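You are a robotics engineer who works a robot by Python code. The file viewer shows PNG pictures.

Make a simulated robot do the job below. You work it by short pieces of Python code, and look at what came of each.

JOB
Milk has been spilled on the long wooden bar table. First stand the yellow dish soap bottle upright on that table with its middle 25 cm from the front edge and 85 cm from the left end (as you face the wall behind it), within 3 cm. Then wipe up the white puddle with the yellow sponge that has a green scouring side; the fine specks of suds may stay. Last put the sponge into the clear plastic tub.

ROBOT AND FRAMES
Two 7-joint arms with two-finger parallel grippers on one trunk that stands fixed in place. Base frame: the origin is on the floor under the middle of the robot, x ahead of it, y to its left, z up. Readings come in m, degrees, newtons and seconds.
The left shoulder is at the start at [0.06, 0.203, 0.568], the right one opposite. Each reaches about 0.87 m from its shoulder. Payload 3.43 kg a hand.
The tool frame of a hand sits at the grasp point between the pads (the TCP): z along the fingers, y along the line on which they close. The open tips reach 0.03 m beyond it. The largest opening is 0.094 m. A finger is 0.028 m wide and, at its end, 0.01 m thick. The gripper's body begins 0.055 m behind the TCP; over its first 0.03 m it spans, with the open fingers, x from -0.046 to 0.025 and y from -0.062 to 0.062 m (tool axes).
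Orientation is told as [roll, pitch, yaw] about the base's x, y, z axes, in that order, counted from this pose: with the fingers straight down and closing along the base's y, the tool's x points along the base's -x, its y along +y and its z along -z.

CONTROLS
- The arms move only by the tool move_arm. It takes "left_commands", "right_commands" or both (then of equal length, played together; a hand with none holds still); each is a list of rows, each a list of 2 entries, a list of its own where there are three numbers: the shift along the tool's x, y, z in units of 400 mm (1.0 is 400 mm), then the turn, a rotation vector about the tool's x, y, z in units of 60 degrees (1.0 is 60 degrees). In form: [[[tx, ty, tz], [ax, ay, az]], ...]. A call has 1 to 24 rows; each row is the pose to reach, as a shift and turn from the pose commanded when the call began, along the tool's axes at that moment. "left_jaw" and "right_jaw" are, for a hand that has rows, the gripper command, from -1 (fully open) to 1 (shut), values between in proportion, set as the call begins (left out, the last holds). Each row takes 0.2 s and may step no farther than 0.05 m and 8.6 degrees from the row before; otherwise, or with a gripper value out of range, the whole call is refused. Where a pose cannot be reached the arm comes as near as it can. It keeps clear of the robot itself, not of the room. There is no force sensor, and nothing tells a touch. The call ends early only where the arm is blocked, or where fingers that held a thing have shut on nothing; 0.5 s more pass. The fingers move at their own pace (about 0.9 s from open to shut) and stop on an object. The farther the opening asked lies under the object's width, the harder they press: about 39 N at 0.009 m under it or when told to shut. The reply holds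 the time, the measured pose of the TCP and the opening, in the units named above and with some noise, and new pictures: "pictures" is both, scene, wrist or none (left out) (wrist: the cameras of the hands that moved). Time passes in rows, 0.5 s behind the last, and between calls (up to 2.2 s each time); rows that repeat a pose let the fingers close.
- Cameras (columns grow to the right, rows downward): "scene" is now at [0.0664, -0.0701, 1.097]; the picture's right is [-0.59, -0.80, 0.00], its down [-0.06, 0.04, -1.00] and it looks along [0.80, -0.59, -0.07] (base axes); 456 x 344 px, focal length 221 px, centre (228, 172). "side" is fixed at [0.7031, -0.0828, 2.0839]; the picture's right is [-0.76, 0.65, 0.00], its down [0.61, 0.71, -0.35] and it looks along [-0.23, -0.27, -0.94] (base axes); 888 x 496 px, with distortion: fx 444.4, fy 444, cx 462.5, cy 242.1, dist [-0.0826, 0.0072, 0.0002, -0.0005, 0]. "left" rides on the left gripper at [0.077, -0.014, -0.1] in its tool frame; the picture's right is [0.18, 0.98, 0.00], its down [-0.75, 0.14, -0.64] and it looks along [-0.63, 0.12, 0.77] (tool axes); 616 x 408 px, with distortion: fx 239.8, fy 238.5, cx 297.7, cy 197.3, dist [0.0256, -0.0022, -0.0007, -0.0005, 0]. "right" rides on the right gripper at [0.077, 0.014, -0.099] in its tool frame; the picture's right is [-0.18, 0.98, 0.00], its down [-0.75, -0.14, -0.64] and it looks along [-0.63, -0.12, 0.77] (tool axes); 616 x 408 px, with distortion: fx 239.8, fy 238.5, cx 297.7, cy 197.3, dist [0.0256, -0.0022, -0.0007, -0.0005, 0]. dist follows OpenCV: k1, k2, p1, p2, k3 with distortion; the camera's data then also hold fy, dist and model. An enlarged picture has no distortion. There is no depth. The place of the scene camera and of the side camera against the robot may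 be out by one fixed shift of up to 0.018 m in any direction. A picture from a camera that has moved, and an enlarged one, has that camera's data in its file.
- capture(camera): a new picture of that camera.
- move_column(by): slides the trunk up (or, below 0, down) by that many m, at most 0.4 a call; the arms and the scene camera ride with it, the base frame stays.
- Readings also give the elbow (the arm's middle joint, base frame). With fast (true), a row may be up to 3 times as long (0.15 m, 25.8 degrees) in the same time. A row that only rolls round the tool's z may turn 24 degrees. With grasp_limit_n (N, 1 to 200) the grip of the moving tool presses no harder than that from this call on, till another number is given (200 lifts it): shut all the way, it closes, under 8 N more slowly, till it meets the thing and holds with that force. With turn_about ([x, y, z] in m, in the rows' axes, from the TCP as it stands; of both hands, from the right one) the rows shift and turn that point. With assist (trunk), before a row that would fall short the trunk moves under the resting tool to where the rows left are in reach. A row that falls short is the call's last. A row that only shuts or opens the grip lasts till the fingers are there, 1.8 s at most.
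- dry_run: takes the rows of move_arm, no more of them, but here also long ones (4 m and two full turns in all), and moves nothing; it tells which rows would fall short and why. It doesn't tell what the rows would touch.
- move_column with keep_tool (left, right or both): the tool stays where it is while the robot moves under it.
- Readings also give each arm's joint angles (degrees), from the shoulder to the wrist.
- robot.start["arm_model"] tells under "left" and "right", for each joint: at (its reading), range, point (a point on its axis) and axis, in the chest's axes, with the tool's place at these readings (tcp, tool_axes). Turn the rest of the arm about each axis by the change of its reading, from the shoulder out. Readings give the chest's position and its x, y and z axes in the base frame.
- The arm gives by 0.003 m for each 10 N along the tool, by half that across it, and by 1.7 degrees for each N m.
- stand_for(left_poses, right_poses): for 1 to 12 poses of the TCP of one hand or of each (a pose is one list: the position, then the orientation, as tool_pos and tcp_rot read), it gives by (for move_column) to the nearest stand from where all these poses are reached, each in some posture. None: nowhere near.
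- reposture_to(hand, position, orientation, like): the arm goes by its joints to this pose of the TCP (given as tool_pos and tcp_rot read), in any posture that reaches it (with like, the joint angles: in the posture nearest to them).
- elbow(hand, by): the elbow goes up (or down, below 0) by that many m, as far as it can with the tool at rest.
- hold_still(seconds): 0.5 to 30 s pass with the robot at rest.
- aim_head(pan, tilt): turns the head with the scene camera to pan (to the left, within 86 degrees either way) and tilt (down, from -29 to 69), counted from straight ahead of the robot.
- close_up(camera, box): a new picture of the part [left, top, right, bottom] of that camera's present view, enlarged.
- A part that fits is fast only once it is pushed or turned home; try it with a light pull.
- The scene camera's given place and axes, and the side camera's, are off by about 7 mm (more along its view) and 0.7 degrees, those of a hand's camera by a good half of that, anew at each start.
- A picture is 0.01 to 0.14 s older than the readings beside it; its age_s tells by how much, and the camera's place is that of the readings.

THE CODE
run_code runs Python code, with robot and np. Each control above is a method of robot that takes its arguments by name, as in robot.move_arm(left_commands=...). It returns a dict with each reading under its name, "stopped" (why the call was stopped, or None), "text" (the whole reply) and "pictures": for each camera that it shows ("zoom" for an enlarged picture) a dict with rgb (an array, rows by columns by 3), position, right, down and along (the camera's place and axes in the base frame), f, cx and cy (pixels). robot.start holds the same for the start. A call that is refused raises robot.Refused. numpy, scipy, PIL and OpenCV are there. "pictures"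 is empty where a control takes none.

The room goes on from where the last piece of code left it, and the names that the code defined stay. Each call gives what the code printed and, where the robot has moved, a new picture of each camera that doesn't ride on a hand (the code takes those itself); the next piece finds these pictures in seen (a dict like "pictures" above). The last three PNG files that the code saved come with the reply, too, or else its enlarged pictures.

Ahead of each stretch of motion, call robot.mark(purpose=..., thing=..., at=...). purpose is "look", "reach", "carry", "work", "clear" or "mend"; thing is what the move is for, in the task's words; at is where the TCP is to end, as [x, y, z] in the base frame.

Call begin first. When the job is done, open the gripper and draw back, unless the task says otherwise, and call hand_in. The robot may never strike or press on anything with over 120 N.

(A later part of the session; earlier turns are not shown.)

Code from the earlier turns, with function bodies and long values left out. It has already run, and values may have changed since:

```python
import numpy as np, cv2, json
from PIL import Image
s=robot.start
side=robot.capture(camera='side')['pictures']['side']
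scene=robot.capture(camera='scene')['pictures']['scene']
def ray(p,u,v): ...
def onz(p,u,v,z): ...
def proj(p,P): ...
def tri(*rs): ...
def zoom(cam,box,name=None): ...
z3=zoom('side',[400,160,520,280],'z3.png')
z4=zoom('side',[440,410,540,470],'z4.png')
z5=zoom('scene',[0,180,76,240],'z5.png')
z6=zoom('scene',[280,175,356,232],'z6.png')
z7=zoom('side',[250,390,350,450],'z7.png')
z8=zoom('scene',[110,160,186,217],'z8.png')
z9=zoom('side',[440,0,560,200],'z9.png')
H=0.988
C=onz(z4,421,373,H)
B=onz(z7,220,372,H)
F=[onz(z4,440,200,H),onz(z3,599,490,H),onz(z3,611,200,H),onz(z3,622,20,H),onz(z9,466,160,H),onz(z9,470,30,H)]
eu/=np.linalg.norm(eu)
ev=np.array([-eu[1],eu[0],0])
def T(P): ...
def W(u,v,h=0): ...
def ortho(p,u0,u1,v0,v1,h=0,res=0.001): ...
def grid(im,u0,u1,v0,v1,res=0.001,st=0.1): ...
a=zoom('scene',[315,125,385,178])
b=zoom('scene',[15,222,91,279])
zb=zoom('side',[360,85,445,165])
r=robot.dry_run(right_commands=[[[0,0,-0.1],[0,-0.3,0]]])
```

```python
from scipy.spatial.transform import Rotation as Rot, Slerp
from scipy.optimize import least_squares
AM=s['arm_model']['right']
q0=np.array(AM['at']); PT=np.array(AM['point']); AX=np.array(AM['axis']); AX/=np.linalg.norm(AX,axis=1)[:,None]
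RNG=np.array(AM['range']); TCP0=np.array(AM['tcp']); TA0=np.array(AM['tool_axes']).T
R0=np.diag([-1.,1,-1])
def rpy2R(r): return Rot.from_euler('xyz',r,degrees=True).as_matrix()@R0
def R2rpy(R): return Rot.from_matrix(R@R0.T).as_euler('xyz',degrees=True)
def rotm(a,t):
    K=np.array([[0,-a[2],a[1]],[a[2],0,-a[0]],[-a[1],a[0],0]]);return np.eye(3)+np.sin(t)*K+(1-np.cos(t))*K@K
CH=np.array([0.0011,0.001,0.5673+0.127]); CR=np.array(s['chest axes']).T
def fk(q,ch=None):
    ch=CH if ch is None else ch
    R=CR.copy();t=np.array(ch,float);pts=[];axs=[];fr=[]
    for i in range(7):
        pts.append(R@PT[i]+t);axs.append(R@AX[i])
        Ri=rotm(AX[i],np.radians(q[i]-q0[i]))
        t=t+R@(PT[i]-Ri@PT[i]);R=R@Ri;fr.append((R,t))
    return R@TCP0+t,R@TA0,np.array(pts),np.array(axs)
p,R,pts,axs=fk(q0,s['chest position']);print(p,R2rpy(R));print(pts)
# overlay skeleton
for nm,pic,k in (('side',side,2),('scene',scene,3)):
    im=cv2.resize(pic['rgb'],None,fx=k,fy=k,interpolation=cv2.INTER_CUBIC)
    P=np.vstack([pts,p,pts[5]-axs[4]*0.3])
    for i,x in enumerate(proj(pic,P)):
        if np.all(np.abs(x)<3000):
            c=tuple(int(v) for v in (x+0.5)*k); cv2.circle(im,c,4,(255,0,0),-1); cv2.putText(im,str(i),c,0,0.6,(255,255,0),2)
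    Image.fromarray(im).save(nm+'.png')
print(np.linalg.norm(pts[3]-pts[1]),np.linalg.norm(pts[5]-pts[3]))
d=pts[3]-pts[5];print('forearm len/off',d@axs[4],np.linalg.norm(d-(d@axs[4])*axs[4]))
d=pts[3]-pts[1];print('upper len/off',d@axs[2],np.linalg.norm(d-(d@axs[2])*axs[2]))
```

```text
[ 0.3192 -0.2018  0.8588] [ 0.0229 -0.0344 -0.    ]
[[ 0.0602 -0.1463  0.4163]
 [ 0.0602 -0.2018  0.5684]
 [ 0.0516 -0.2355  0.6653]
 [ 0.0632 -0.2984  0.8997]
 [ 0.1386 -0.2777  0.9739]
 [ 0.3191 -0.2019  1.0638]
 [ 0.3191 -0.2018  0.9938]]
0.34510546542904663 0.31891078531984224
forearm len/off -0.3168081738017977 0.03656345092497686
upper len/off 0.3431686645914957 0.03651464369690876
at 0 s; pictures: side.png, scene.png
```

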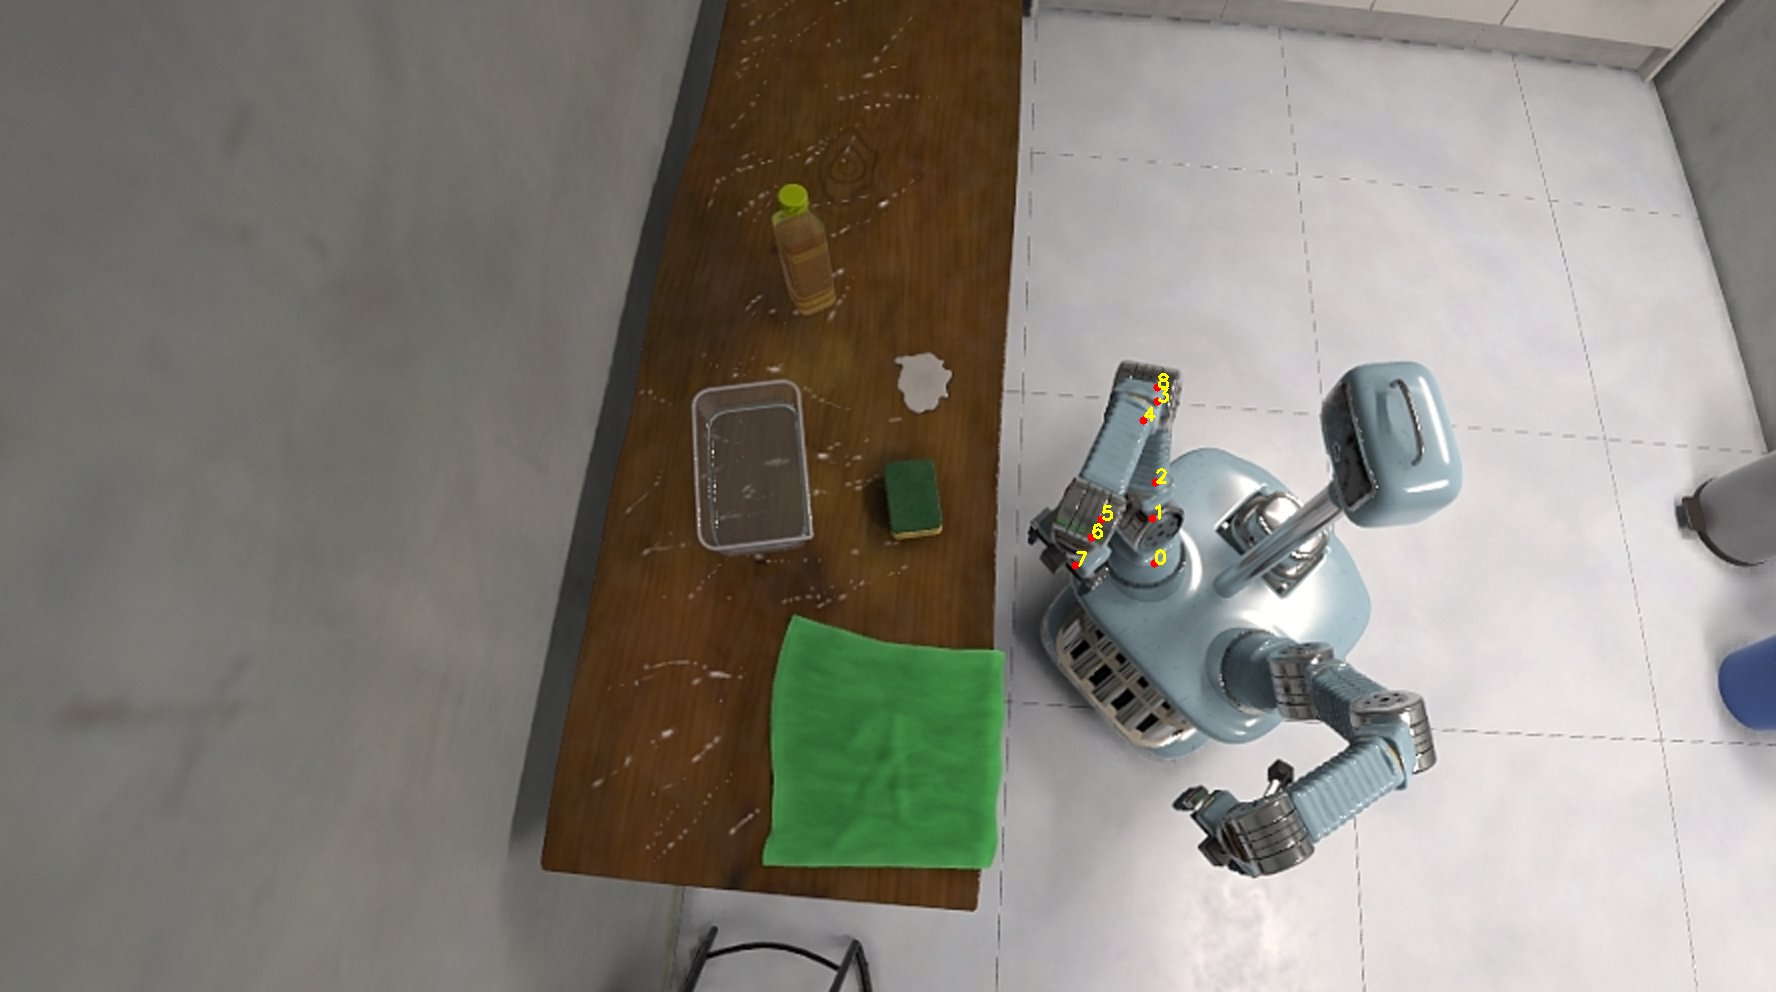

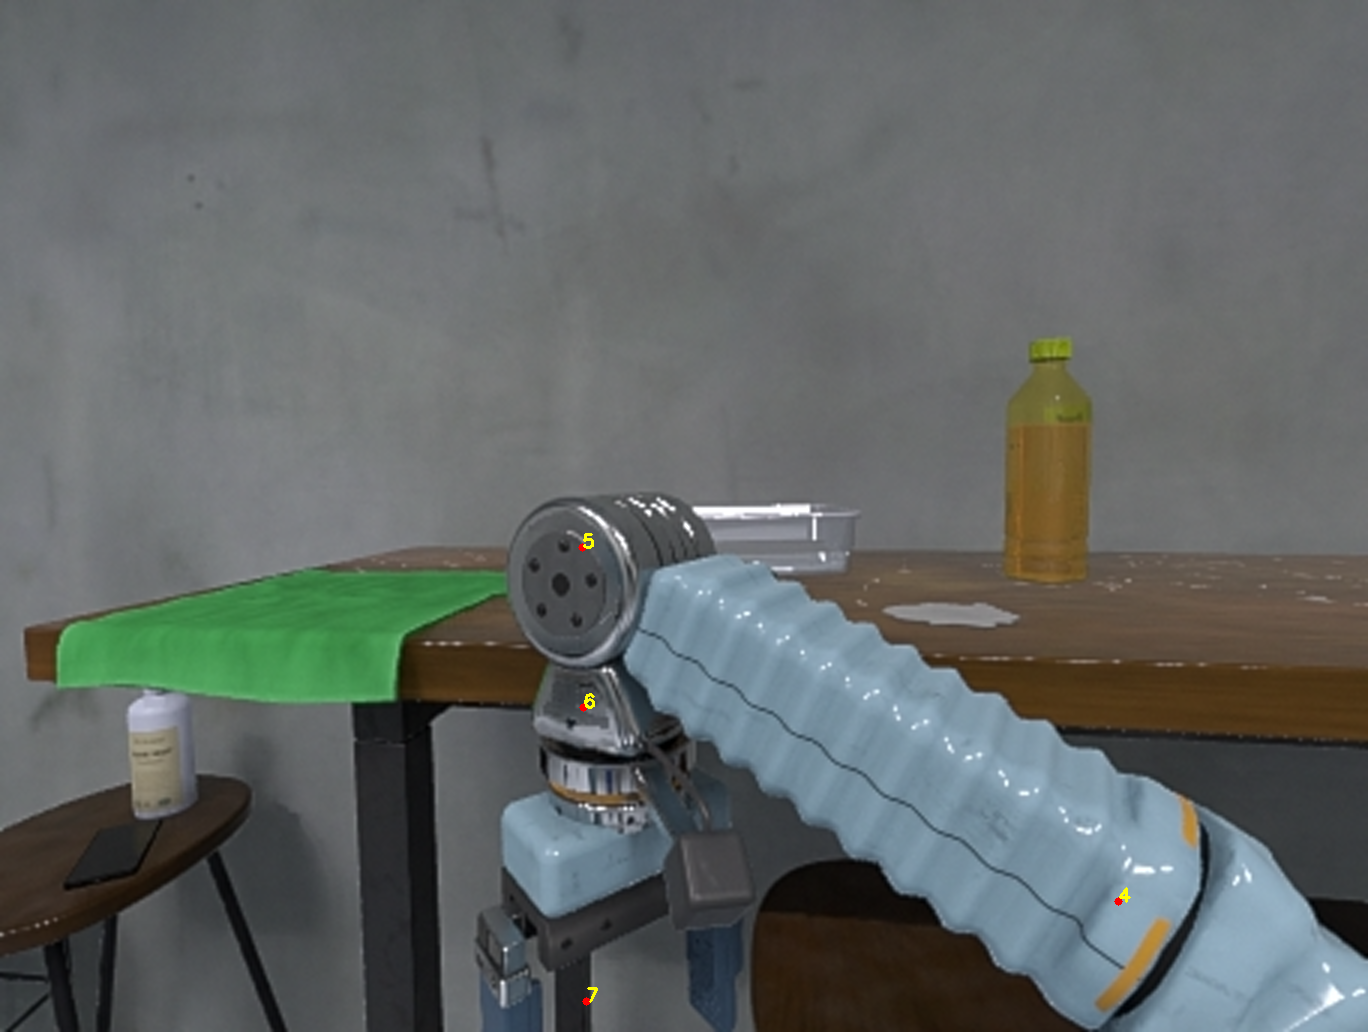

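```python
# bottle base edge orientation
a1=T(onz(zb,940/2,898/2,H));a2=T(onz(zb,1060/2,846/2,H));print(a1,a2,np.degrees(np.arctan2(*(a1-a2)[1::-1])))
hl=H+0.145
a1=T(onz(zb,850/2,527/2,hl));a2=T(onz(zb,990/2,470/2,hl));print(a1,a2,np.degrees(np.arctan2(*(a1-a2)[1::-1])))
Image.fromarray(grid(ortho(zb,.72,.86,.21,.35,0.145,0.0002),.72,.86,.21,.35,0.0002,0.02)).save('a.png')
Image.fromarray(grid(ortho(z3,.40,.74,.03,.2,0.03,0.0003),.40,.74,.03,.2,0.0003,0.02)).save('b.png')
ez=np.array([0,0,1.])
def toolR(az,tilt,camup=False,roll=0):
    # az: heading of fingers in table frame (deg from +u, ccw); tilt from straight down
    h=np.cos(np.radians(az))*eu+np.sin(np.radians(az))*ev
    z=np.sin(np.radians(tilt))*h-np.cos(np.radians(tilt))*ez
    x=-(np.cos(np.radians(tilt))*h+np.sin(np.radians(tilt))*ez)
    if camup:x=-x
    return rotm(h,np.radians(roll))@np.stack([x,np.cross(z,x),z],1)
HT=1.0
def clear(pts,axs):
    # forearm axis distance from table slab
    best=9
    segs=[(pts[5],pts[5]-axs[4]*0.317),(pts[1],pts[1]+axs[2]*0.343),(pts[3],pts[3])]
    for a,b in segs:
        P=a+np.linspace(0,1,30)[:,None]*(b-a)
        v=(P-C)@ev; dz=np.maximum(np.maximum(P[:,2]-HT,HT-0.06-P[:,2]),0)
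        best=min(best,np.hypot(np.maximum(-v,0),dz).min())
    return best
def swivel(pts):
    n=pts[5]-pts[1];n/=np.linalg.norm(n);up=ez-n*(n@ez);up/=np.linalg.norm(up);e=pts[3]-pts[1]
    return np.degrees(np.arctan2(e@np.cross(n,up),e@up))
def ik(P,R,qi,sw=None,wq=1e-5):
    qi=np.clip(np.array(qi,float),RNG[:,0]+.01,RNG[:,1]-.01)
    def f(q):
        p,Rq,pts,axs=fk(q)
        r=[(p-P)*10,Rot.from_matrix(Rq@R.T).as_rotvec()*2,(q-qi)*wq]
        if sw is not None:r.append([(swivel(pts)-sw)*2e-4])
        return np.concatenate(r)
    o=least_squares(f,qi,bounds=(RNG[:,0],RNG[:,1]),max_nfev=60)
    p,Rq,pts,axs=fk(o.x)
    return o.x,np.linalg.norm(p-P),np.degrees(Rot.from_matrix(Rq@R.T).magnitude()),clear(pts,axs),swivel(pts),np.linalg.norm(pts[5]-pts[1])
def show(n,P,R,qi=q0,sw=0):
    q,e,ea,c,sv,d=ik(P,R,qi,sw);print(n,np.round(q),'err %.4f %.1f clr %.3f sw %.0f d %.3f'%(e,ea,c,sv,d));return q
for tl in (90,75,60,50):
    for az in (110,):
        show(f'bottle t{tl} az{az}',W(.785,.277,.13),toolR(az,tl)); show('   place',W(.85,.25,.13),toolR(az,tl))
for tl in (0,30,40,45,50,60):
    for az in (188,8):
        for ro in (0,):
            show(f'sponge t{tl} az{az}',W(.49,.112,.047),toolR(az,tl,roll=ro))
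for tl in (20,30,40,45,50,60):
    show(f'wipe t{tl}',W(.665,.11,.045),toolR(90,tl))
for tl in (45,50,55,60,70,80):
    for h in (.06,.09,.12):
        show(f'tub t{tl} h{h}',W(.53,.30,h),toolR(100,tl))
```

```text
[0.759  0.2762 0.    ] [0.7752 0.2498 0.    ] 121.49899784912999
[0.7591 0.2779 0.145 ] [0.7755 0.2504 0.145 ] 120.76955535898001
bottle t90 az110 [-18.   2. -87.  57.  71.  47. -71.] err 0.0000 0.0 clr 0.092 sw 7 d 0.614
   place [ -40.   -6. -108.   53.   64.   52.  -69.] err 0.0000 0.0 clr 0.094 sw 17 d 0.624
bottle t75 az110 [ 44.  11. -31.  31.  52.  65. -45.] err 0.0000 0.0 clr 0.093 sw 0 d 0.655
   place [ 74.  17.  -8.  16.  56.  75. -44.] err 0.0000 0.0 clr 0.079 sw 0 d 0.664
bottle t60 az110 [ 46.  19. -47.  13.  60.  80. -35.] err 0.0181 5.3 clr 0.069 sw -27 d 0.664
   place [ 59.  19. -58.  13.  82.  85. -40.] err 0.0213 6.2 clr 0.075 sw -41 d 0.664
bottle t50 az110 [ 44.  18. -40.  13.  46.  83. -32.] err 0.0334 9.8 clr 0.075 sw -21 d 0.664
   place [ 55.  18. -59.  12.  74.  88. -39.] err 0.0359 10.6 clr 0.079 sw 149 d 0.664
sponge t0 az188 [-29.  21. -58.  35.  -0. 115. -78.] err 0.0275 9.5 clr 0.132 sw -0 d 0.652
sponge t0 az8 [-29.  21. -58.  35.  -0. 115. 102.] err 0.0275 9.5 clr 0.131 sw -0 d 0.652
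sponge t30 az188 [ 22.  17.  19.  28.   0. 115. -60.] err 0.0094 3.0 clr 0.082 sw 43 d 0.658
sponge t30 az8 [-37.  41. -97.  35.  -0. 115.  78.] err 0.0273 9.4 clr 0.116 sw -48 d 0.652
sponge t40 az188 [ 29.  19.  25.  25.   8. 115. -59.] err 0.0005 0.1 clr 0.065 sw 45 d 0.660
sponge t40 az8 [ -35.   47. -106.   33.   -0.  115.   71.] err 0.0229 7.8 clr 0.097 sw -61 d 0.653
sponge t45 az188 [ -2.  17. -46.  34.  48. 115. -71.] err 0.0000 0.0 clr 0.088 sw 4 d 0.653
sponge t45 az8 [ -33.   49. -110.   32.   -0.  115.   68.] err 0.0200 6.7 clr 0.086 sw -68 d 0.654
sponge t50 az188 [ -8.  16. -54.  41.  53. 112. -74.] err 0.0000 0.0 clr 0.092 sw 3 d 0.644
sponge t50 az8 [ -31.   52. -113.   31.   -0.  115.   65.] err 0.0167 5.5 clr 0.075 sw -73 d 0.656
sponge t60 az188 [-17.  13. -66.  52.  61. 108. -79.] err 0.0000 0.0 clr 0.088 sw 3 d 0.626
sponge t60 az8 [ -28.   56. -119.   28.   -1.  115.   60.] err 0.0089 2.9 clr 0.050 sw -84 d 0.658
wipe t20 [114. -11.  70.  48.  -4. 102.  -1.] err 0.0000 0.0 clr 0.170 sw 7 d 0.633
wipe t30 [ 88. -17.  42.  62.  -2.  86.  -2.] err 0.0001 0.0 clr 0.185 sw 5 d 0.603
wipe t40 [ 81. -24.  32.  74.   3.  72.  -5.] err 0.0000 0.0 clr 0.185 sw 0 d 0.571
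wipe t45 [ 71. -26.  26.  80.  -2.  64.  -2.] err 0.0000 0.0 clr 0.180 sw 6 d 0.554
wipe t50 [ 67. -28.  24.  85.  -2.  57.  -1.] err 0.0000 0.0 clr 0.171 sw 7 d 0.536
wipe t60 [ 61. -32.  20.  95.  -5.  42.   0.] err 0.0000 0.0 clr 0.151 sw 9 d 0.501
tub t45 h0.06 [  9.  29. -19.  13. -13.  82.   2.] err 0.0100 2.9 clr 0.041 sw -1 d 0.664
tub t45 h0.09 [  6.  28. -23.  13. -12.  81.   1.] err 0.0208 6.1 clr 0.054 sw -2 d 0.664
tub t45 h0.12 [  4.  27. -26.  13. -11.  79.   1.] err 0.0319 9.3 clr 0.066 sw -4 d 0.664
tub t50 h0.06 [ 10.  29.  -9.  13. -22.  80.   3.] err 0.0013 0.4 clr 0.039 sw -0 d 0.664
tub t50 h0.09 [  7.  28. -21.  13. -13.  78.   2.] err 0.0121 3.5 clr 0.053 sw -1 d 0.664
tub t50 h0.12 [  4.  27. -24.  13. -12.  77.   2.] err 0.0232 6.8 clr 0.065 sw -3 d 0.664
tub t55 h0.06 [ -9.  20. -42.  37.  -7.  62.   2.] err 0.0000 0.0 clr 0.084 sw 6 d 0.649
tub t55 h0.09 [  8.  28. -14.  13. -19.  76.   2.] err 0.0034 1.0 clr 0.052 sw -0 d 0.664
tub t55 h0.12 [  5.  27. -21.  13. -14.  74.   2.] err 0.0145 4.2 clr 0.064 sw -1 d 0.664
tub t60 h0.06 [-14.  14. -41.  49. -16.  51.   7.] err 0.0001 0.0 clr 0.093 sw 13 d 0.631
tub t60 h0.09 [-11.  21. -49.  33.  -1.  61.   0.] err 0.0000 0.0 clr 0.090 sw 0 d 0.653
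tub t60 h0.12 [  6.  27. -16.  13. -19.  72.   2.] err 0.0059 1.7 clr 0.062 sw -0 d 0.664
tub t70 h0.06 [-17.   7. -36.  64. -35.  35.  21.] err 0.0000 0.0 clr 0.088 sw 21 d 0.598
tub t70 h0.09 [-29.  13. -56.  55. -17.  39.   9.] err 0.0000 0.0 clr 0.103 sw 11 d 0.619
tub t70 h0.12 [-15.  15. -41.  43. -17.  47.   7.] err 0.0001 0.0 clr 0.106 sw 13 d 0.641
tub t80 h0.06 [-42.   4. -61.  75. -56.  21.  42.] err 0.0000 0.0 clr 0.072 sw 21 d 0.567
tub t80 h0.09 [-31.   5. -50.  68. -46.  25.  31.] err 0.0000 0.0 clr 0.089 sw 21 d 0.588
tub t80 h0.12 [-23.   8. -43.  59. -37.  30.  22.] err 0.0000 0.0 clr 0.103 sw 20 d 0.610
at 0 s; pictures: a.png, b.png
```

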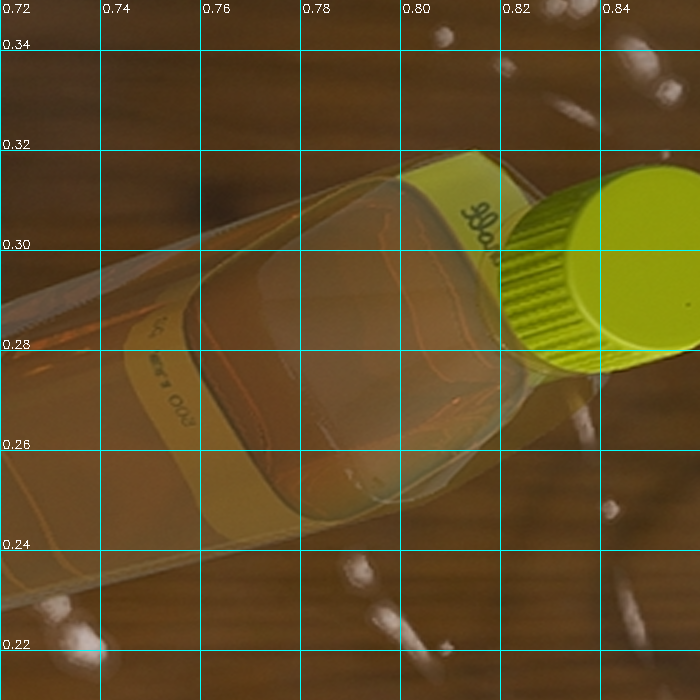

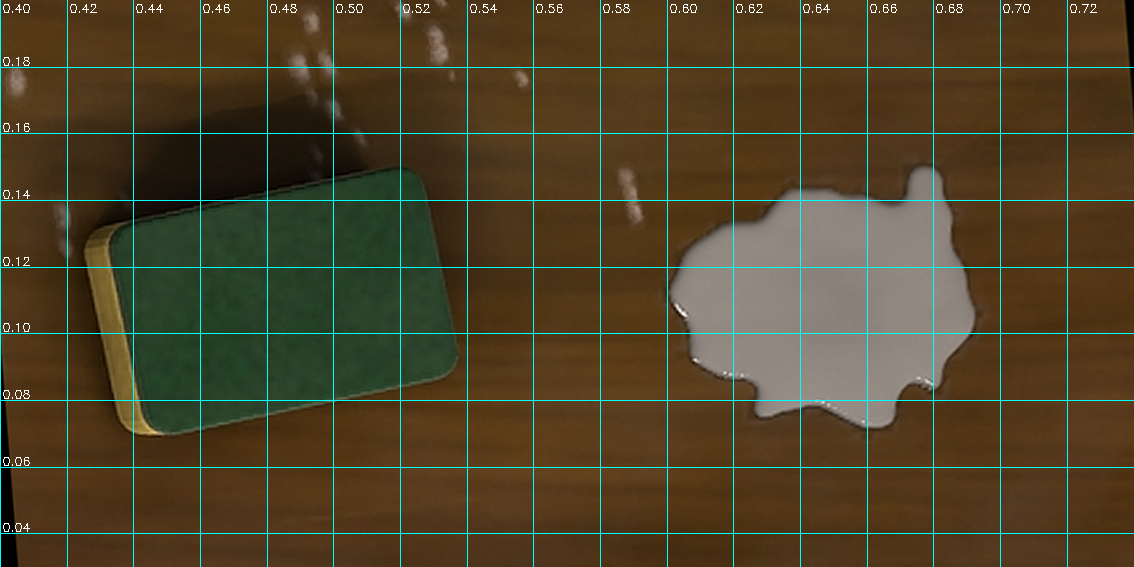

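```python
robot.mark(purpose='reach',thing='yellow dish soap bottle',at=[0.32,-0.203,0.983])
st=robot.move_column(by=0.126); print(st['text'])
sc2=robot.capture(camera='scene')['pictures']['scene']
rc=robot.capture(camera='right')['pictures']['right']
lc=robot.capture(camera='left')['pictures']['left']
Image.fromarray(sc2['rgb']).resize((1368,1032),Image.LANCZOS).save('scene.png')
Image.fromarray(np.hstack([lc['rgb'],rc['rgb']])).resize((1848,612),Image.LANCZOS).save('c.png')
```

```text
time: 2.0
left_tool_pos: [0.4257, 0.2026, 0.9756]
left_tcp_rot: [0.0, 0.1, 0.0]
left_opening: 0.094
left_joint angles: [-25.0, 12.6, -0.4, 59.5, -20.0, 115.2, 17.2]
left_elbow: [0.1599, 0.272, 1.0179]
right_tool_pos: [0.3204, -0.2034, 0.9831]
right_tcp_rot: [0.0, 0.1, 0.0]
right_opening: 0.094
right_joint angles: [10.3, -4.9, 39.0, 78.0, -16.0, 114.6, 22.7]
right_elbow: [0.0634, -0.3015, 1.026]
trunk travel left (down, up): [-0.249, 0.001]
chest position: [0.0009, -0.0004, 0.6918]
chest axes: [[1.0, 0.0, -0.0017], [0.0, 1.0, 0.0001], [0.0017, -0.0001, 1.0]]
head pan, tilt: [-36.5, 4.0]
at 2 s; pictures: scene, side, scene.png, c.png
```

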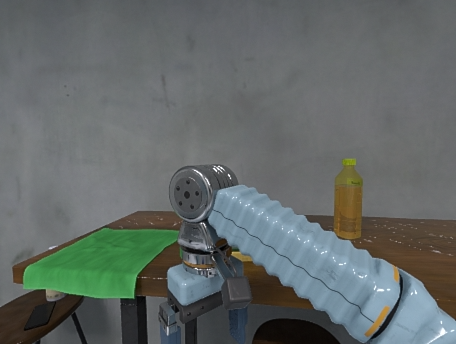

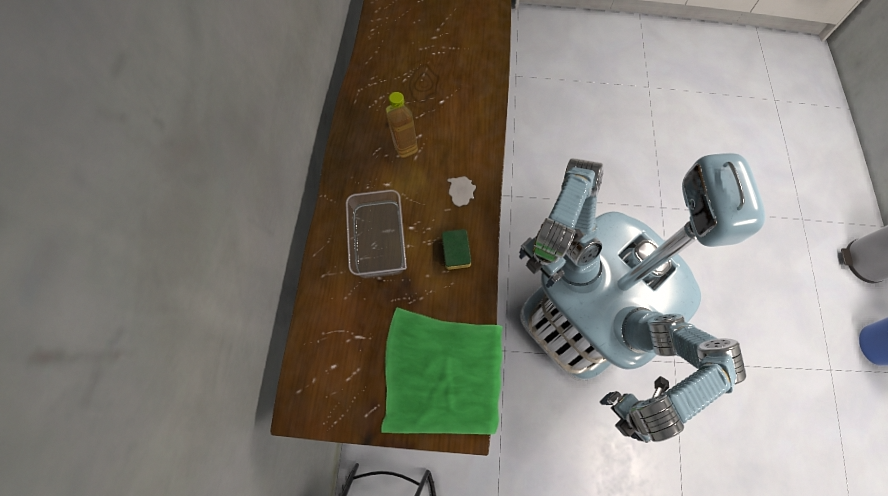

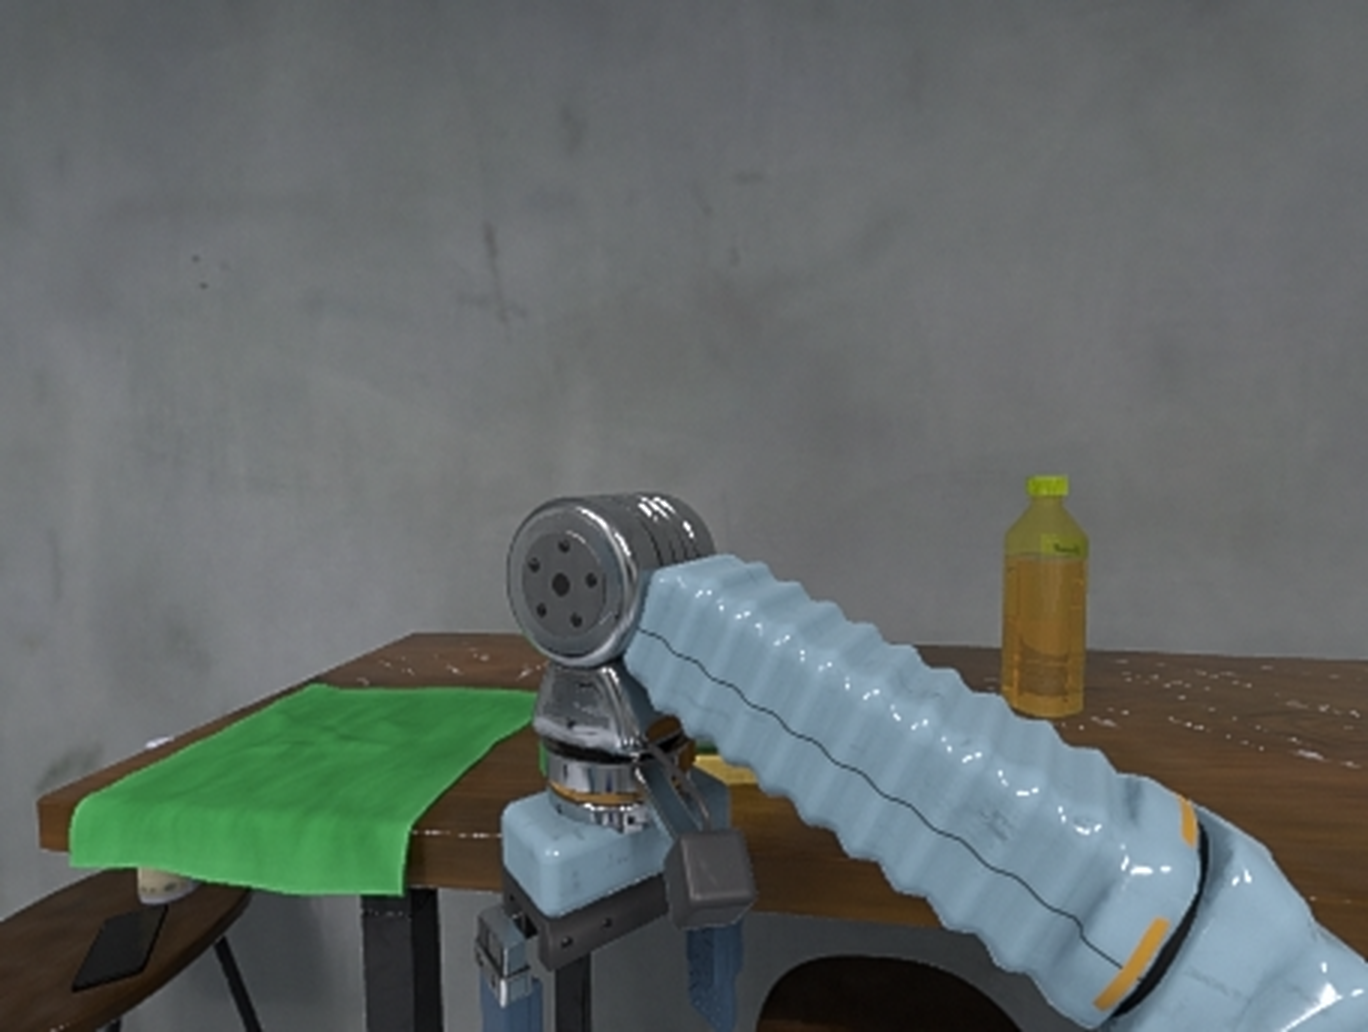

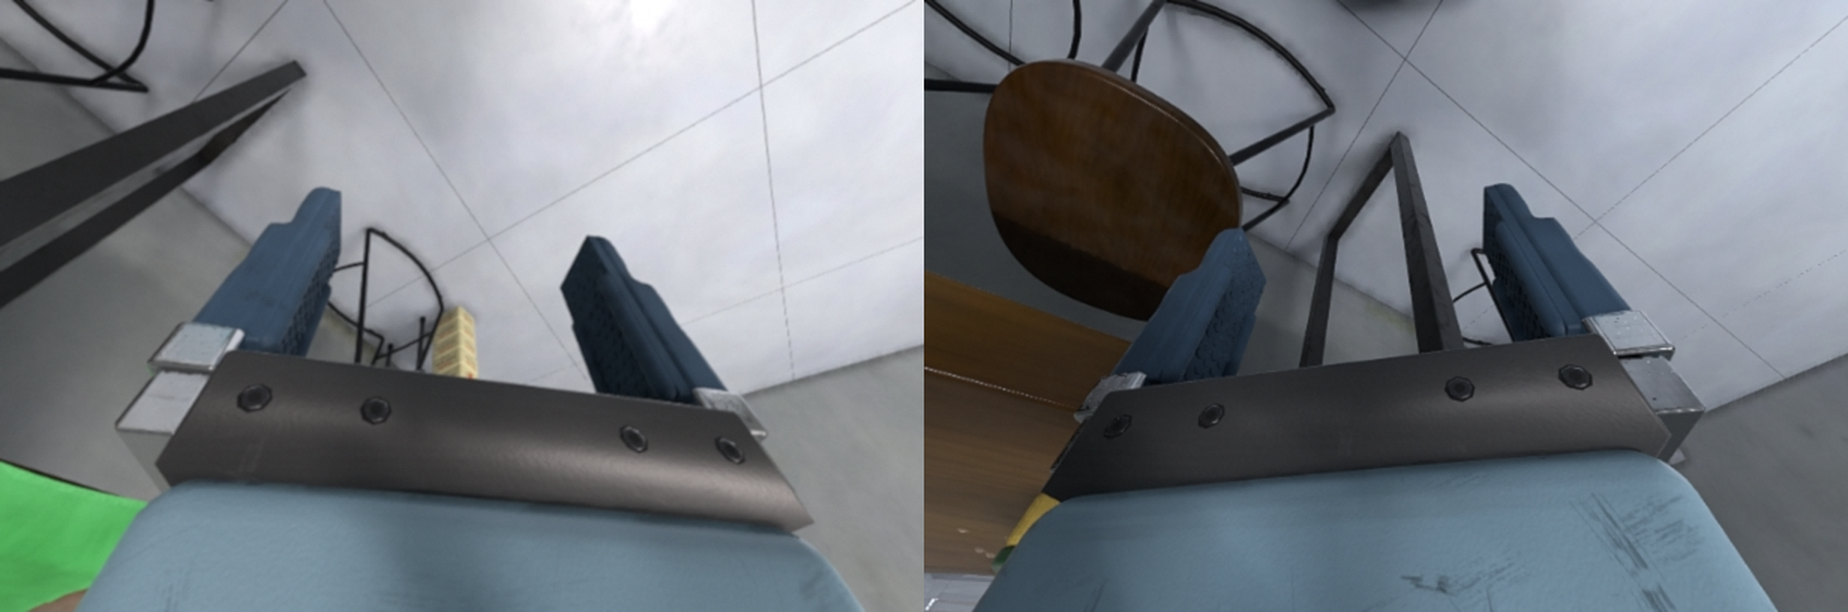

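```python
from scipy.interpolate import PchipInterpolator
CH=np.array([0.001,0,0.6925])
cmdP=np.array([0.320,-0.203,0.983]); cmdR=rpy2R([0,0.05,0])
HP=[]
for x in (-.014,.014):
    for y in (-.057,.057): HP.append([x,y,.03])
for x in (-.046,.025):
    for y in (-.062,.062):
        for z in (-.055,-.085,-.12): HP.append([x,y,z])
ca=np.array([-.63,-.12,.77]);cd=np.array([-.75,-.14,-.64]);cr=np.array([-.18,.98,0])
for a in (0.003,-.03):
    for b in (-.016,.016):
        for c in (-.016,.016): HP.append(np.array([.077,.014,-.099])+a*ca+b*cd+c*cr)
HP=np.array(HP)
def kpose(k,ref=0.):
    R=toolR(k[3],k[4],roll=k[5] if len(k)>5 else 0); return W(*k[:3])-R@(np.array([0,0,ref]) if np.isscalar(ref) else np.array(ref)),R
def path(keys,ref=0.,vmax=0.04,wmax=7.,ease=0.2,n=None):
    keys=np.array(keys,float)
    ps=[kpose(k,ref) for k in keys]
    def dist(a,b): return max(np.linalg.norm(a[0]-b[0])/vmax,np.degrees(Rot.from_matrix(a[1].T@b[1]).magnitude())/wmax)
    t=np.r_[0,np.cumsum([dist(a,b) for a,b in zip(ps,ps[1:])])]
    sp=PchipInterpolator(t,keys); tt=np.linspace(0,t[-1],400); ps=[kpose(k,ref) for k in sp(tt)]
    L=np.r_[0,np.cumsum([dist(a,b) for a,b in zip(ps,ps[1:])])]
    if n is None: n=int(np.ceil(L[-1]+1.5))
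    w=np.ones(n); 
    if n>=4: w[[0,-1]]=0.45; w[[1,-2]]=0.85
    elif n==3: w[[0,-1]]=0.6
    ss=np.cumsum(w)/w.sum()*L[-1]
    return [kpose(k,ref) for k in sp(np.interp(ss,L,tt))]
def rows(ps):
    return [[(cmdR.T@(P-cmdP)/0.4).tolist(),(np.degrees(Rot.from_matrix(cmdR.T@R).as_rotvec())/60).tolist()] for P,R in ps]
def check(ps,q=None,sw=None):
    q=np.array(st['right_joint angles']) if q is None else q
    for i,(P,R) in enumerate(ps):
        q,e,ea,c,sv,d=ik(P,R,q,sw,1e-4)
        hp=np.array([T(x) for x in P+HP@R.T]); hz=hp[:,2]+H-HT
        cl=np.where(hp[:,1]>0,hz,np.hypot(hp[:,1],np.maximum(hz,0)))
        print(i,np.round(T(P),3),np.round(q).astype(int),'e %.3f %.1f arm %.3f sw %.0f d %.3f | tip %.3f body %.3f cam %.3f'%(e,ea,c,sv,d,cl[:4].min(),cl[4:16].min(),cl[16:].min()))
    return q
def go(ps,jaw=None,**kw):
    global cmdP,cmdR,st
    a=dict(right_commands=rows(ps),**kw)
    if jaw is not None:a['right_jaw']=jaw
    st=robot.move_arm(**a)
    cmdP,cmdR=ps[-1][0].copy(),ps[-1][1].copy()
    P=np.array(st['right_tool_pos']);R=rpy2R(st['right_tcp_rot'])
    _,_,pts,axs=fk(st['right_joint angles'],st['chest position'])
    print('stopped',st['stopped'],'| T',T(P),'err',P-cmdP,'rot err',np.degrees(Rot.from_matrix(R@cmdR.T).as_rotvec()).round(2),'open',st['right_opening'])
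    print(' q',st['right_joint angles'],'arm clr %.3f sw %.0f'%(clear(pts,axs),swivel(pts)),'chest',st['chest position'],'t',st['time'])
    if st['stopped']: print(st['text'])
    return st
w0=T(cmdP+[0,0,.205]);print(w0)
az0=np.degrees(np.arctan2(ev[0],eu[0]))
Ppre=W(.785,.277,.147)-0.11*toolR(121,90)[:,2]; w1=T(Ppre-0.205*toolR(121,90)[:,2]);print(w1)
ps=path([[*w0,az0,0],[.53,-.125,.245,133,25],[.74,-.08,.21,127,62],[*w1,121,90]],ref=-.205,vmax=0.042)
q=check(ps)
print(robot.dry_run(right_commands=rows(ps))['text'])
```

```text
[ 0.4553 -0.1211  0.2   ]
[0.9472 0.007  0.147 ]
0 [ 0.454 -0.115  0.004] [ 10  -5  39  76 -17 113  22] e 0.000 0.0 arm 0.217 sw 33 d 0.564 | tip 0.063 body 0.064 cam 0.188
1 [ 0.454 -0.102  0.021] [ 10  -6  39  74 -20 111  20] e 0.000 0.0 arm 0.224 sw 35 d 0.572 | tip 0.049 body 0.077 cam 0.188
2 [ 0.458 -0.085  0.039] [ 11  -7  37  71 -21 108  17] e 0.000 0.0 arm 0.231 sw 36 d 0.579 | tip 0.030 body 0.095 cam 0.186
3 [ 0.466 -0.069  0.054] [ 11 -10  35  71 -22 103  14] e 0.000 0.0 arm 0.239 sw 37 d 0.580 | tip 0.023 body 0.102 cam 0.177
4 [ 0.479 -0.051  0.065] [ 11 -14  30  72 -21  96  10] e 0.000 0.0 arm 0.245 sw 37 d 0.576 | tip 0.023 body 0.100 cam 0.164
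5 [ 0.499 -0.031  0.074] [ 11 -18  23  75 -19  89   5] e 0.000 0.0 arm 0.246 sw 40 d 0.570 | tip 0.030 body 0.097 cam 0.147
6 [ 0.526 -0.008  0.083] [ 10 -21  16  76 -17  82   0] e 0.000 0.0 arm 0.241 sw 45 d 0.564 | tip 0.040 body 0.096 cam 0.127
7 [0.557 0.016 0.093] [  8 -24   9  78 -15  76  -5] e 0.000 0.0 arm 0.232 sw 51 d 0.560 | tip 0.050 body 0.098 cam 0.107
8 [0.589 0.038 0.102] [  6 -26   2  78 -13  70 -10] e 0.000 0.0 arm 0.222 sw 57 d 0.559 | tip 0.061 body 0.101 cam 0.088
9 [0.622 0.059 0.111] [  3 -27  -5  78 -11  65 -15] e 0.000 0.0 arm 0.211 sw 62 d 0.560 | tip 0.072 body 0.105 cam 0.073
10 [0.656 0.079 0.121] [  0 -28 -12  76  -9  61 -20] e 0.000 0.0 arm 0.199 sw 65 d 0.565 | tip 0.084 body 0.108 cam 0.063
11 [0.69  0.099 0.129] [ -5 -29 -19  74  -7  57 -25] e 0.000 0.0 arm 0.185 sw 68 d 0.571 | tip 0.094 body 0.111 cam 0.052
12 [0.725 0.119 0.136] [-10 -29 -26  71  -5  54 -29] e 0.000 0.0 arm 0.170 sw 71 d 0.579 | tip 0.103 body 0.113 cam 0.043
13 [0.76  0.138 0.141] [-17 -30 -34  67  -3  53 -34] e 0.000 0.0 arm 0.152 sw 74 d 0.590 | tip 0.111 body 0.113 cam 0.038
14 [0.796 0.158 0.145] [-25 -31 -41  62  -2  52 -38] e 0.000 0.0 arm 0.133 sw 77 d 0.603 | tip 0.116 body 0.113 cam 0.032
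15 [0.826 0.174 0.147] [-32 -32 -48  57  -2  52 -41] e 0.000 0.0 arm 0.116 sw 80 d 0.615 | tip 0.120 body 0.111 cam 0.027
16 [0.842 0.183 0.147] [-37 -32 -51  54  -2  52 -43] e 0.000 0.0 arm 0.106 sw 81 d 0.622 | tip 0.121 body 0.110 cam 0.024
every row is in reach
at 2 s; pictures: scene, side
```

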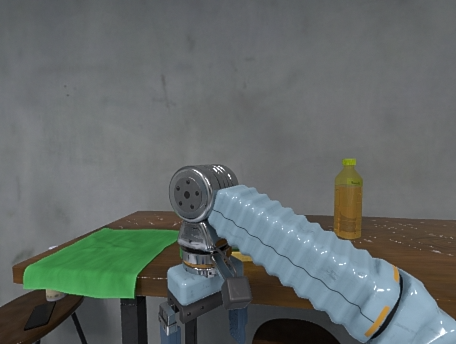

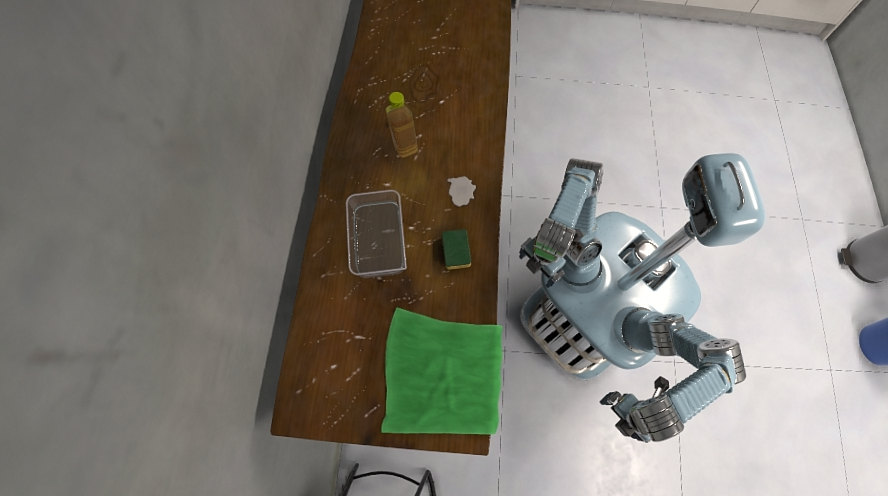

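```python
ps=path([[*w0,az0,0],[.52,-.13,.26,133,22],[.74,-.085,.225,127,58]],ref=-.205,vmax=0.042)
q=check(ps)
robot.mark(purpose='reach',thing='yellow dish soap bottle',at=W(.785,.277,.147).round(3).tolist())
go(ps,jaw=-1,pictures='wrist')
r1=st['pictures']['right']
Image.fromarray(r1['rgb']).resize((1848,1224),Image.LANCZOS).save('r.png')
sc3=robot.capture(camera='scene')['pictures']['scene']; st3=st
Image.fromarray(sc3['rgb']).resize((1368,1032),Image.LANCZOS).save('scene.png')
```

```text
0 [ 0.454 -0.116  0.007] [ 10  -5  40  76 -18 114  23] e 0.000 0.0 arm 0.218 sw 34 d 0.566 | tip 0.065 body 0.067 cam 0.191
1 [ 0.453 -0.106  0.03 ] [ 10  -4  40  71 -21 114  22] e 0.000 0.0 arm 0.224 sw 37 d 0.580 | tip 0.053 body 0.087 cam 0.197
2 [ 0.458 -0.091  0.054] [ 10  -5  40  67 -24 112  19] e 0.000 0.0 arm 0.230 sw 39 d 0.592 | tip 0.040 body 0.110 cam 0.198
3 [ 0.467 -0.075  0.069] [ 10  -7  38  66 -24 108  16] e 0.000 0.0 arm 0.239 sw 40 d 0.594 | tip 0.039 body 0.118 cam 0.191
4 [ 0.48  -0.058  0.079] [ 11 -11  32  68 -23 101  11] e 0.000 0.0 arm 0.248 sw 40 d 0.589 | tip 0.038 body 0.116 cam 0.178
5 [ 0.501 -0.038  0.089] [ 11 -15  26  69 -21  95   6] e 0.000 0.0 arm 0.252 sw 43 d 0.585 | tip 0.044 body 0.114 cam 0.163
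6 [ 0.529 -0.015  0.1  ] [ 10 -19  19  71 -19  88   1] e 0.000 0.0 arm 0.251 sw 47 d 0.581 | tip 0.056 body 0.114 cam 0.145
7 [0.559 0.007 0.108] [  9 -22  11  72 -17  82  -4] e 0.000 0.0 arm 0.246 sw 53 d 0.578 | tip 0.065 body 0.116 cam 0.127
8 [0.592 0.028 0.113] [  7 -24   4  73 -15  77  -9] e 0.000 0.0 arm 0.237 sw 58 d 0.575 | tip 0.072 body 0.116 cam 0.109
9 [0.62  0.045 0.116] [  5 -26  -2  73 -13  73 -13] e 0.000 0.0 arm 0.226 sw 62 d 0.574 | tip 0.075 body 0.114 cam 0.093
10 [0.635 0.054 0.116] [  3 -26  -5  73 -12  71 -15] e 0.000 0.0 arm 0.220 sw 63 d 0.573 | tip 0.077 body 0.112 cam 0.085
stopped None | T [0.6351 0.0519 0.1187] err [-0.0012  0.0016  0.0023] rot err [ 0.24  0.17 -0.16] open 0.094
 q [5.2, -26.1, -4.3, 72.4, -10.6, 71.3, -15.7] arm clr 0.224 sw 62 chest [0.0005, -0.0006, 0.6918] t 5.4
at 5 s; pictures: scene, side, r.png, scene.png
```

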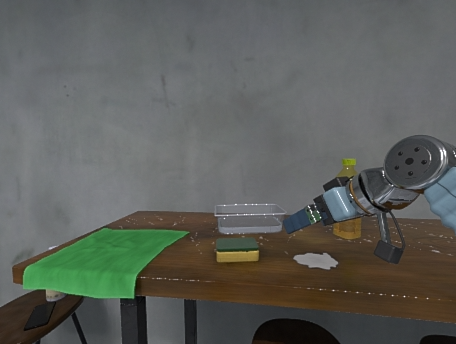

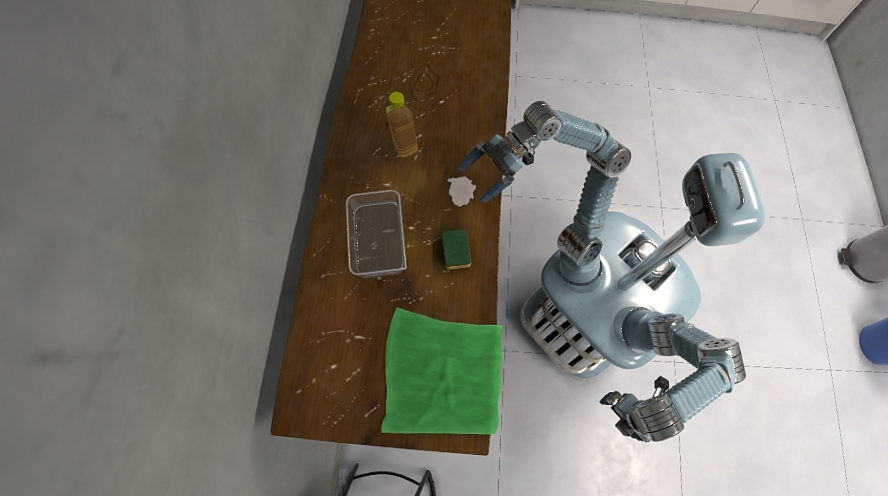

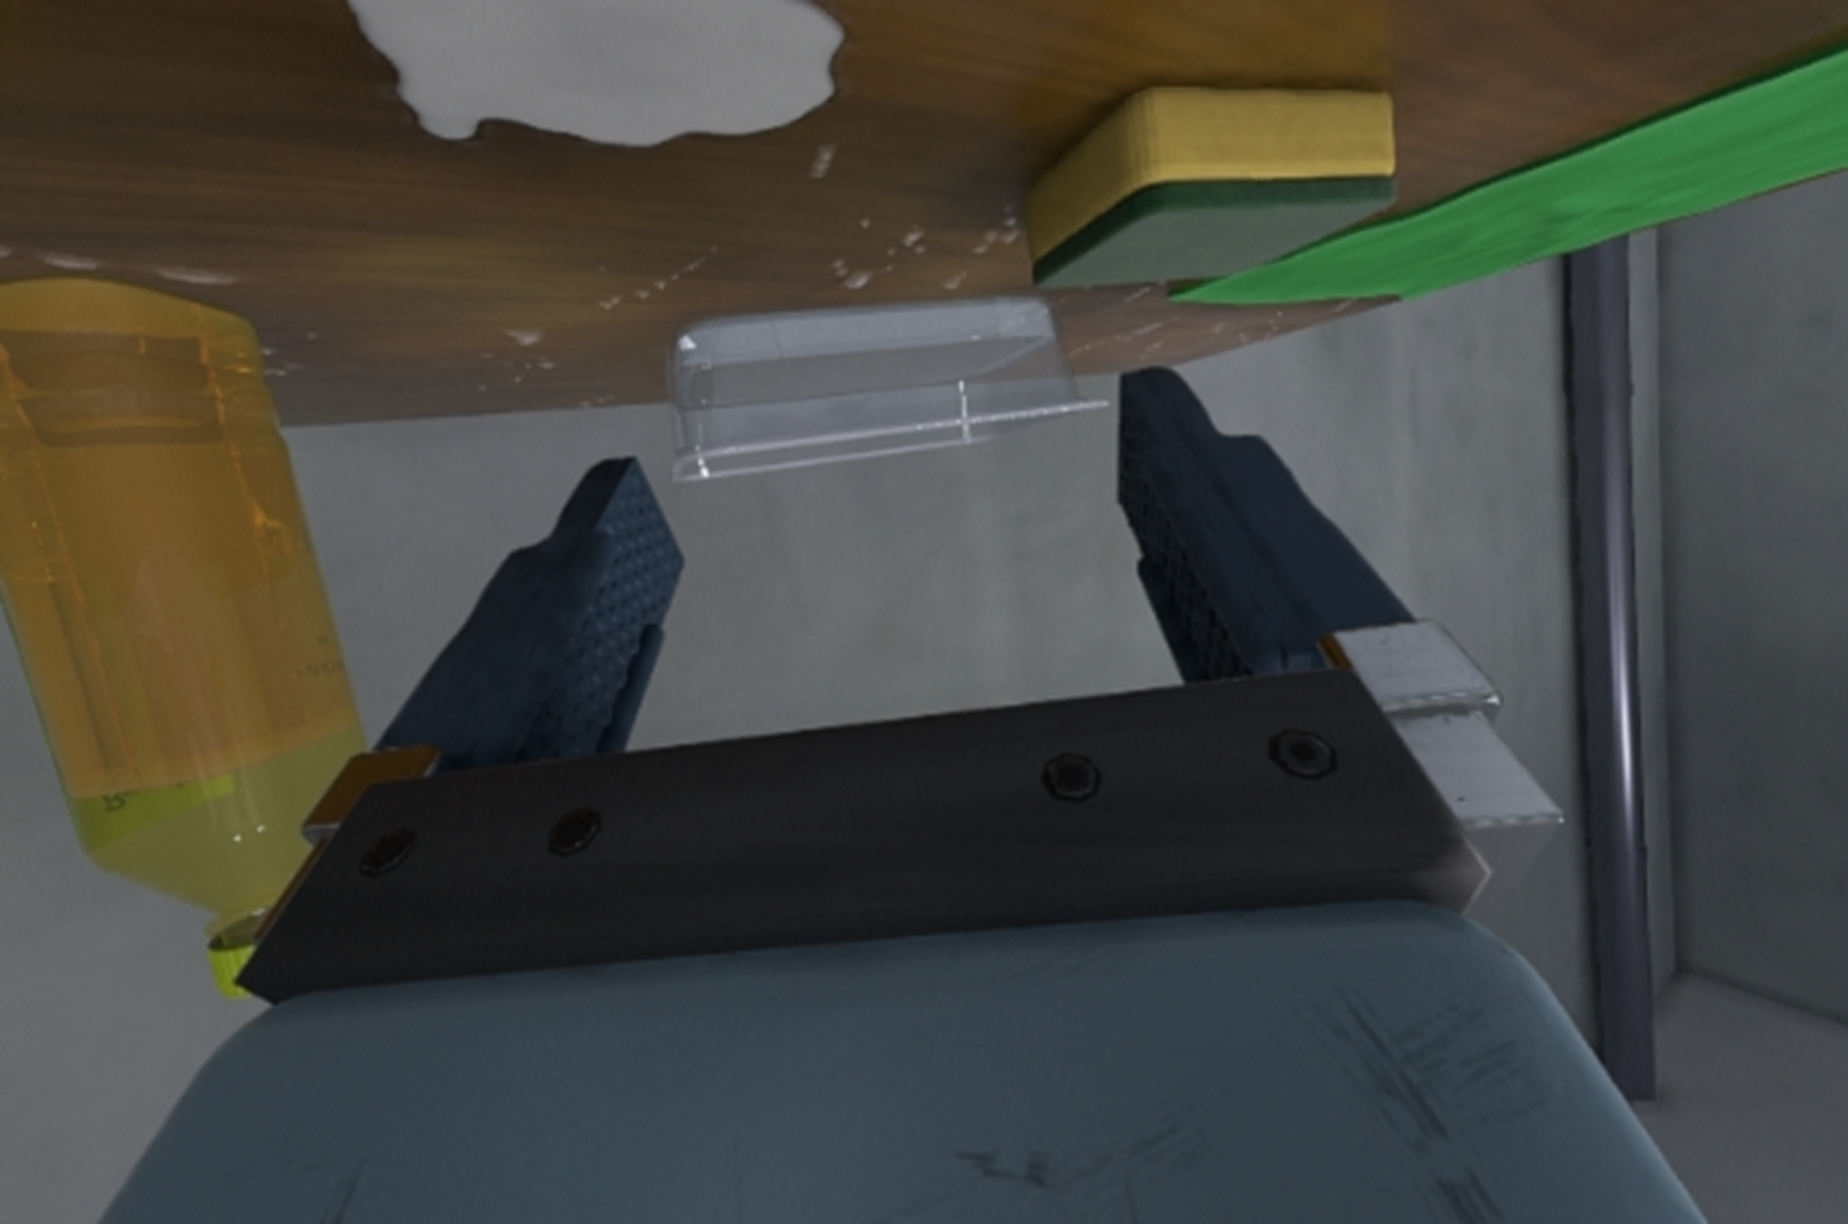

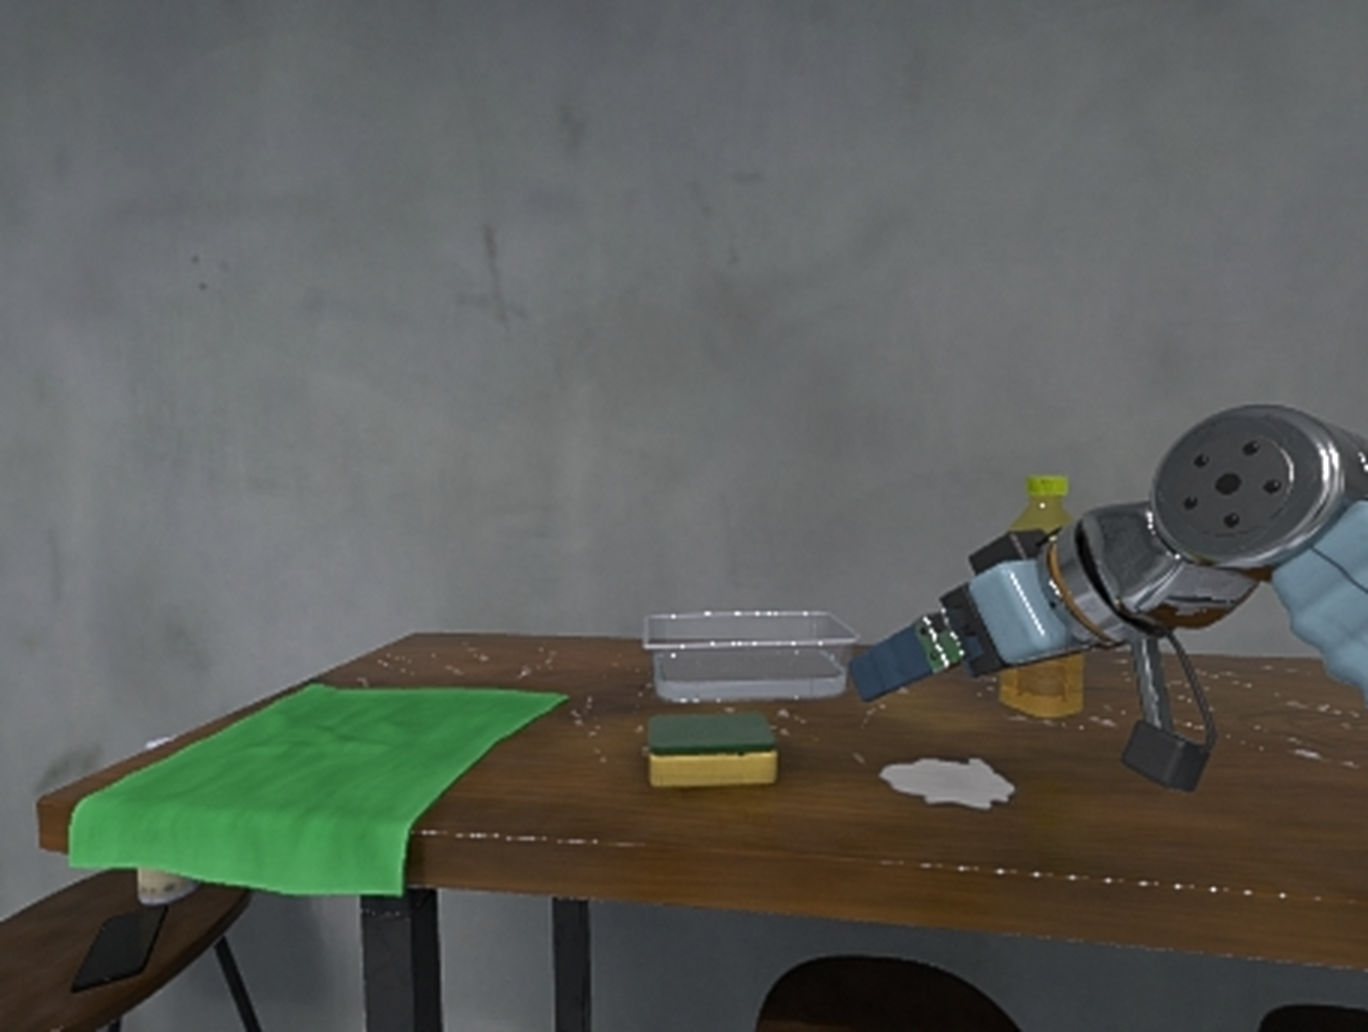

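```python
def tips(st):
    P=np.array(st['right_tool_pos']);R=rpy2R(st['right_tcp_rot']);o=st['right_opening']/2
    return np.array([P+R@np.array([x,y,.03]) for y in (-o,o) for x in (-.014,.014)])
def over(p,P,name,k=2):
    im=cv2.resize(p['rgb'],None,fx=k,fy=k,interpolation=cv2.INTER_CUBIC)
    if P is not None:
        for i,x in enumerate(proj(p,P)):
            if np.all(np.abs(x)<3000):
                c=tuple(int(round(v)) for v in x*k); cv2.circle(im,c,3,(255,0,0),-1); cv2.putText(im,str(i),c,0,0.6,(255,255,0),1)
    Image.fromarray(im).save(name)
f1=zoom('side',[430,140,540,215]); f2=zoom('scene',[265,195,365,270])
over(f1,tips(st),'a.png',2);over(f2,tips(st),'b.png',3);over(r1,tips(st),'c.png',3)
print(tips(st))
```

```text
[[ 0.3405 -0.5036  1.1024]
 [ 0.3257 -0.5014  1.0787]
 [ 0.354  -0.4106  1.1027]
 [ 0.3392 -0.4084  1.079 ]]
at 5 s; pictures: a.png, b.png, c.png
```

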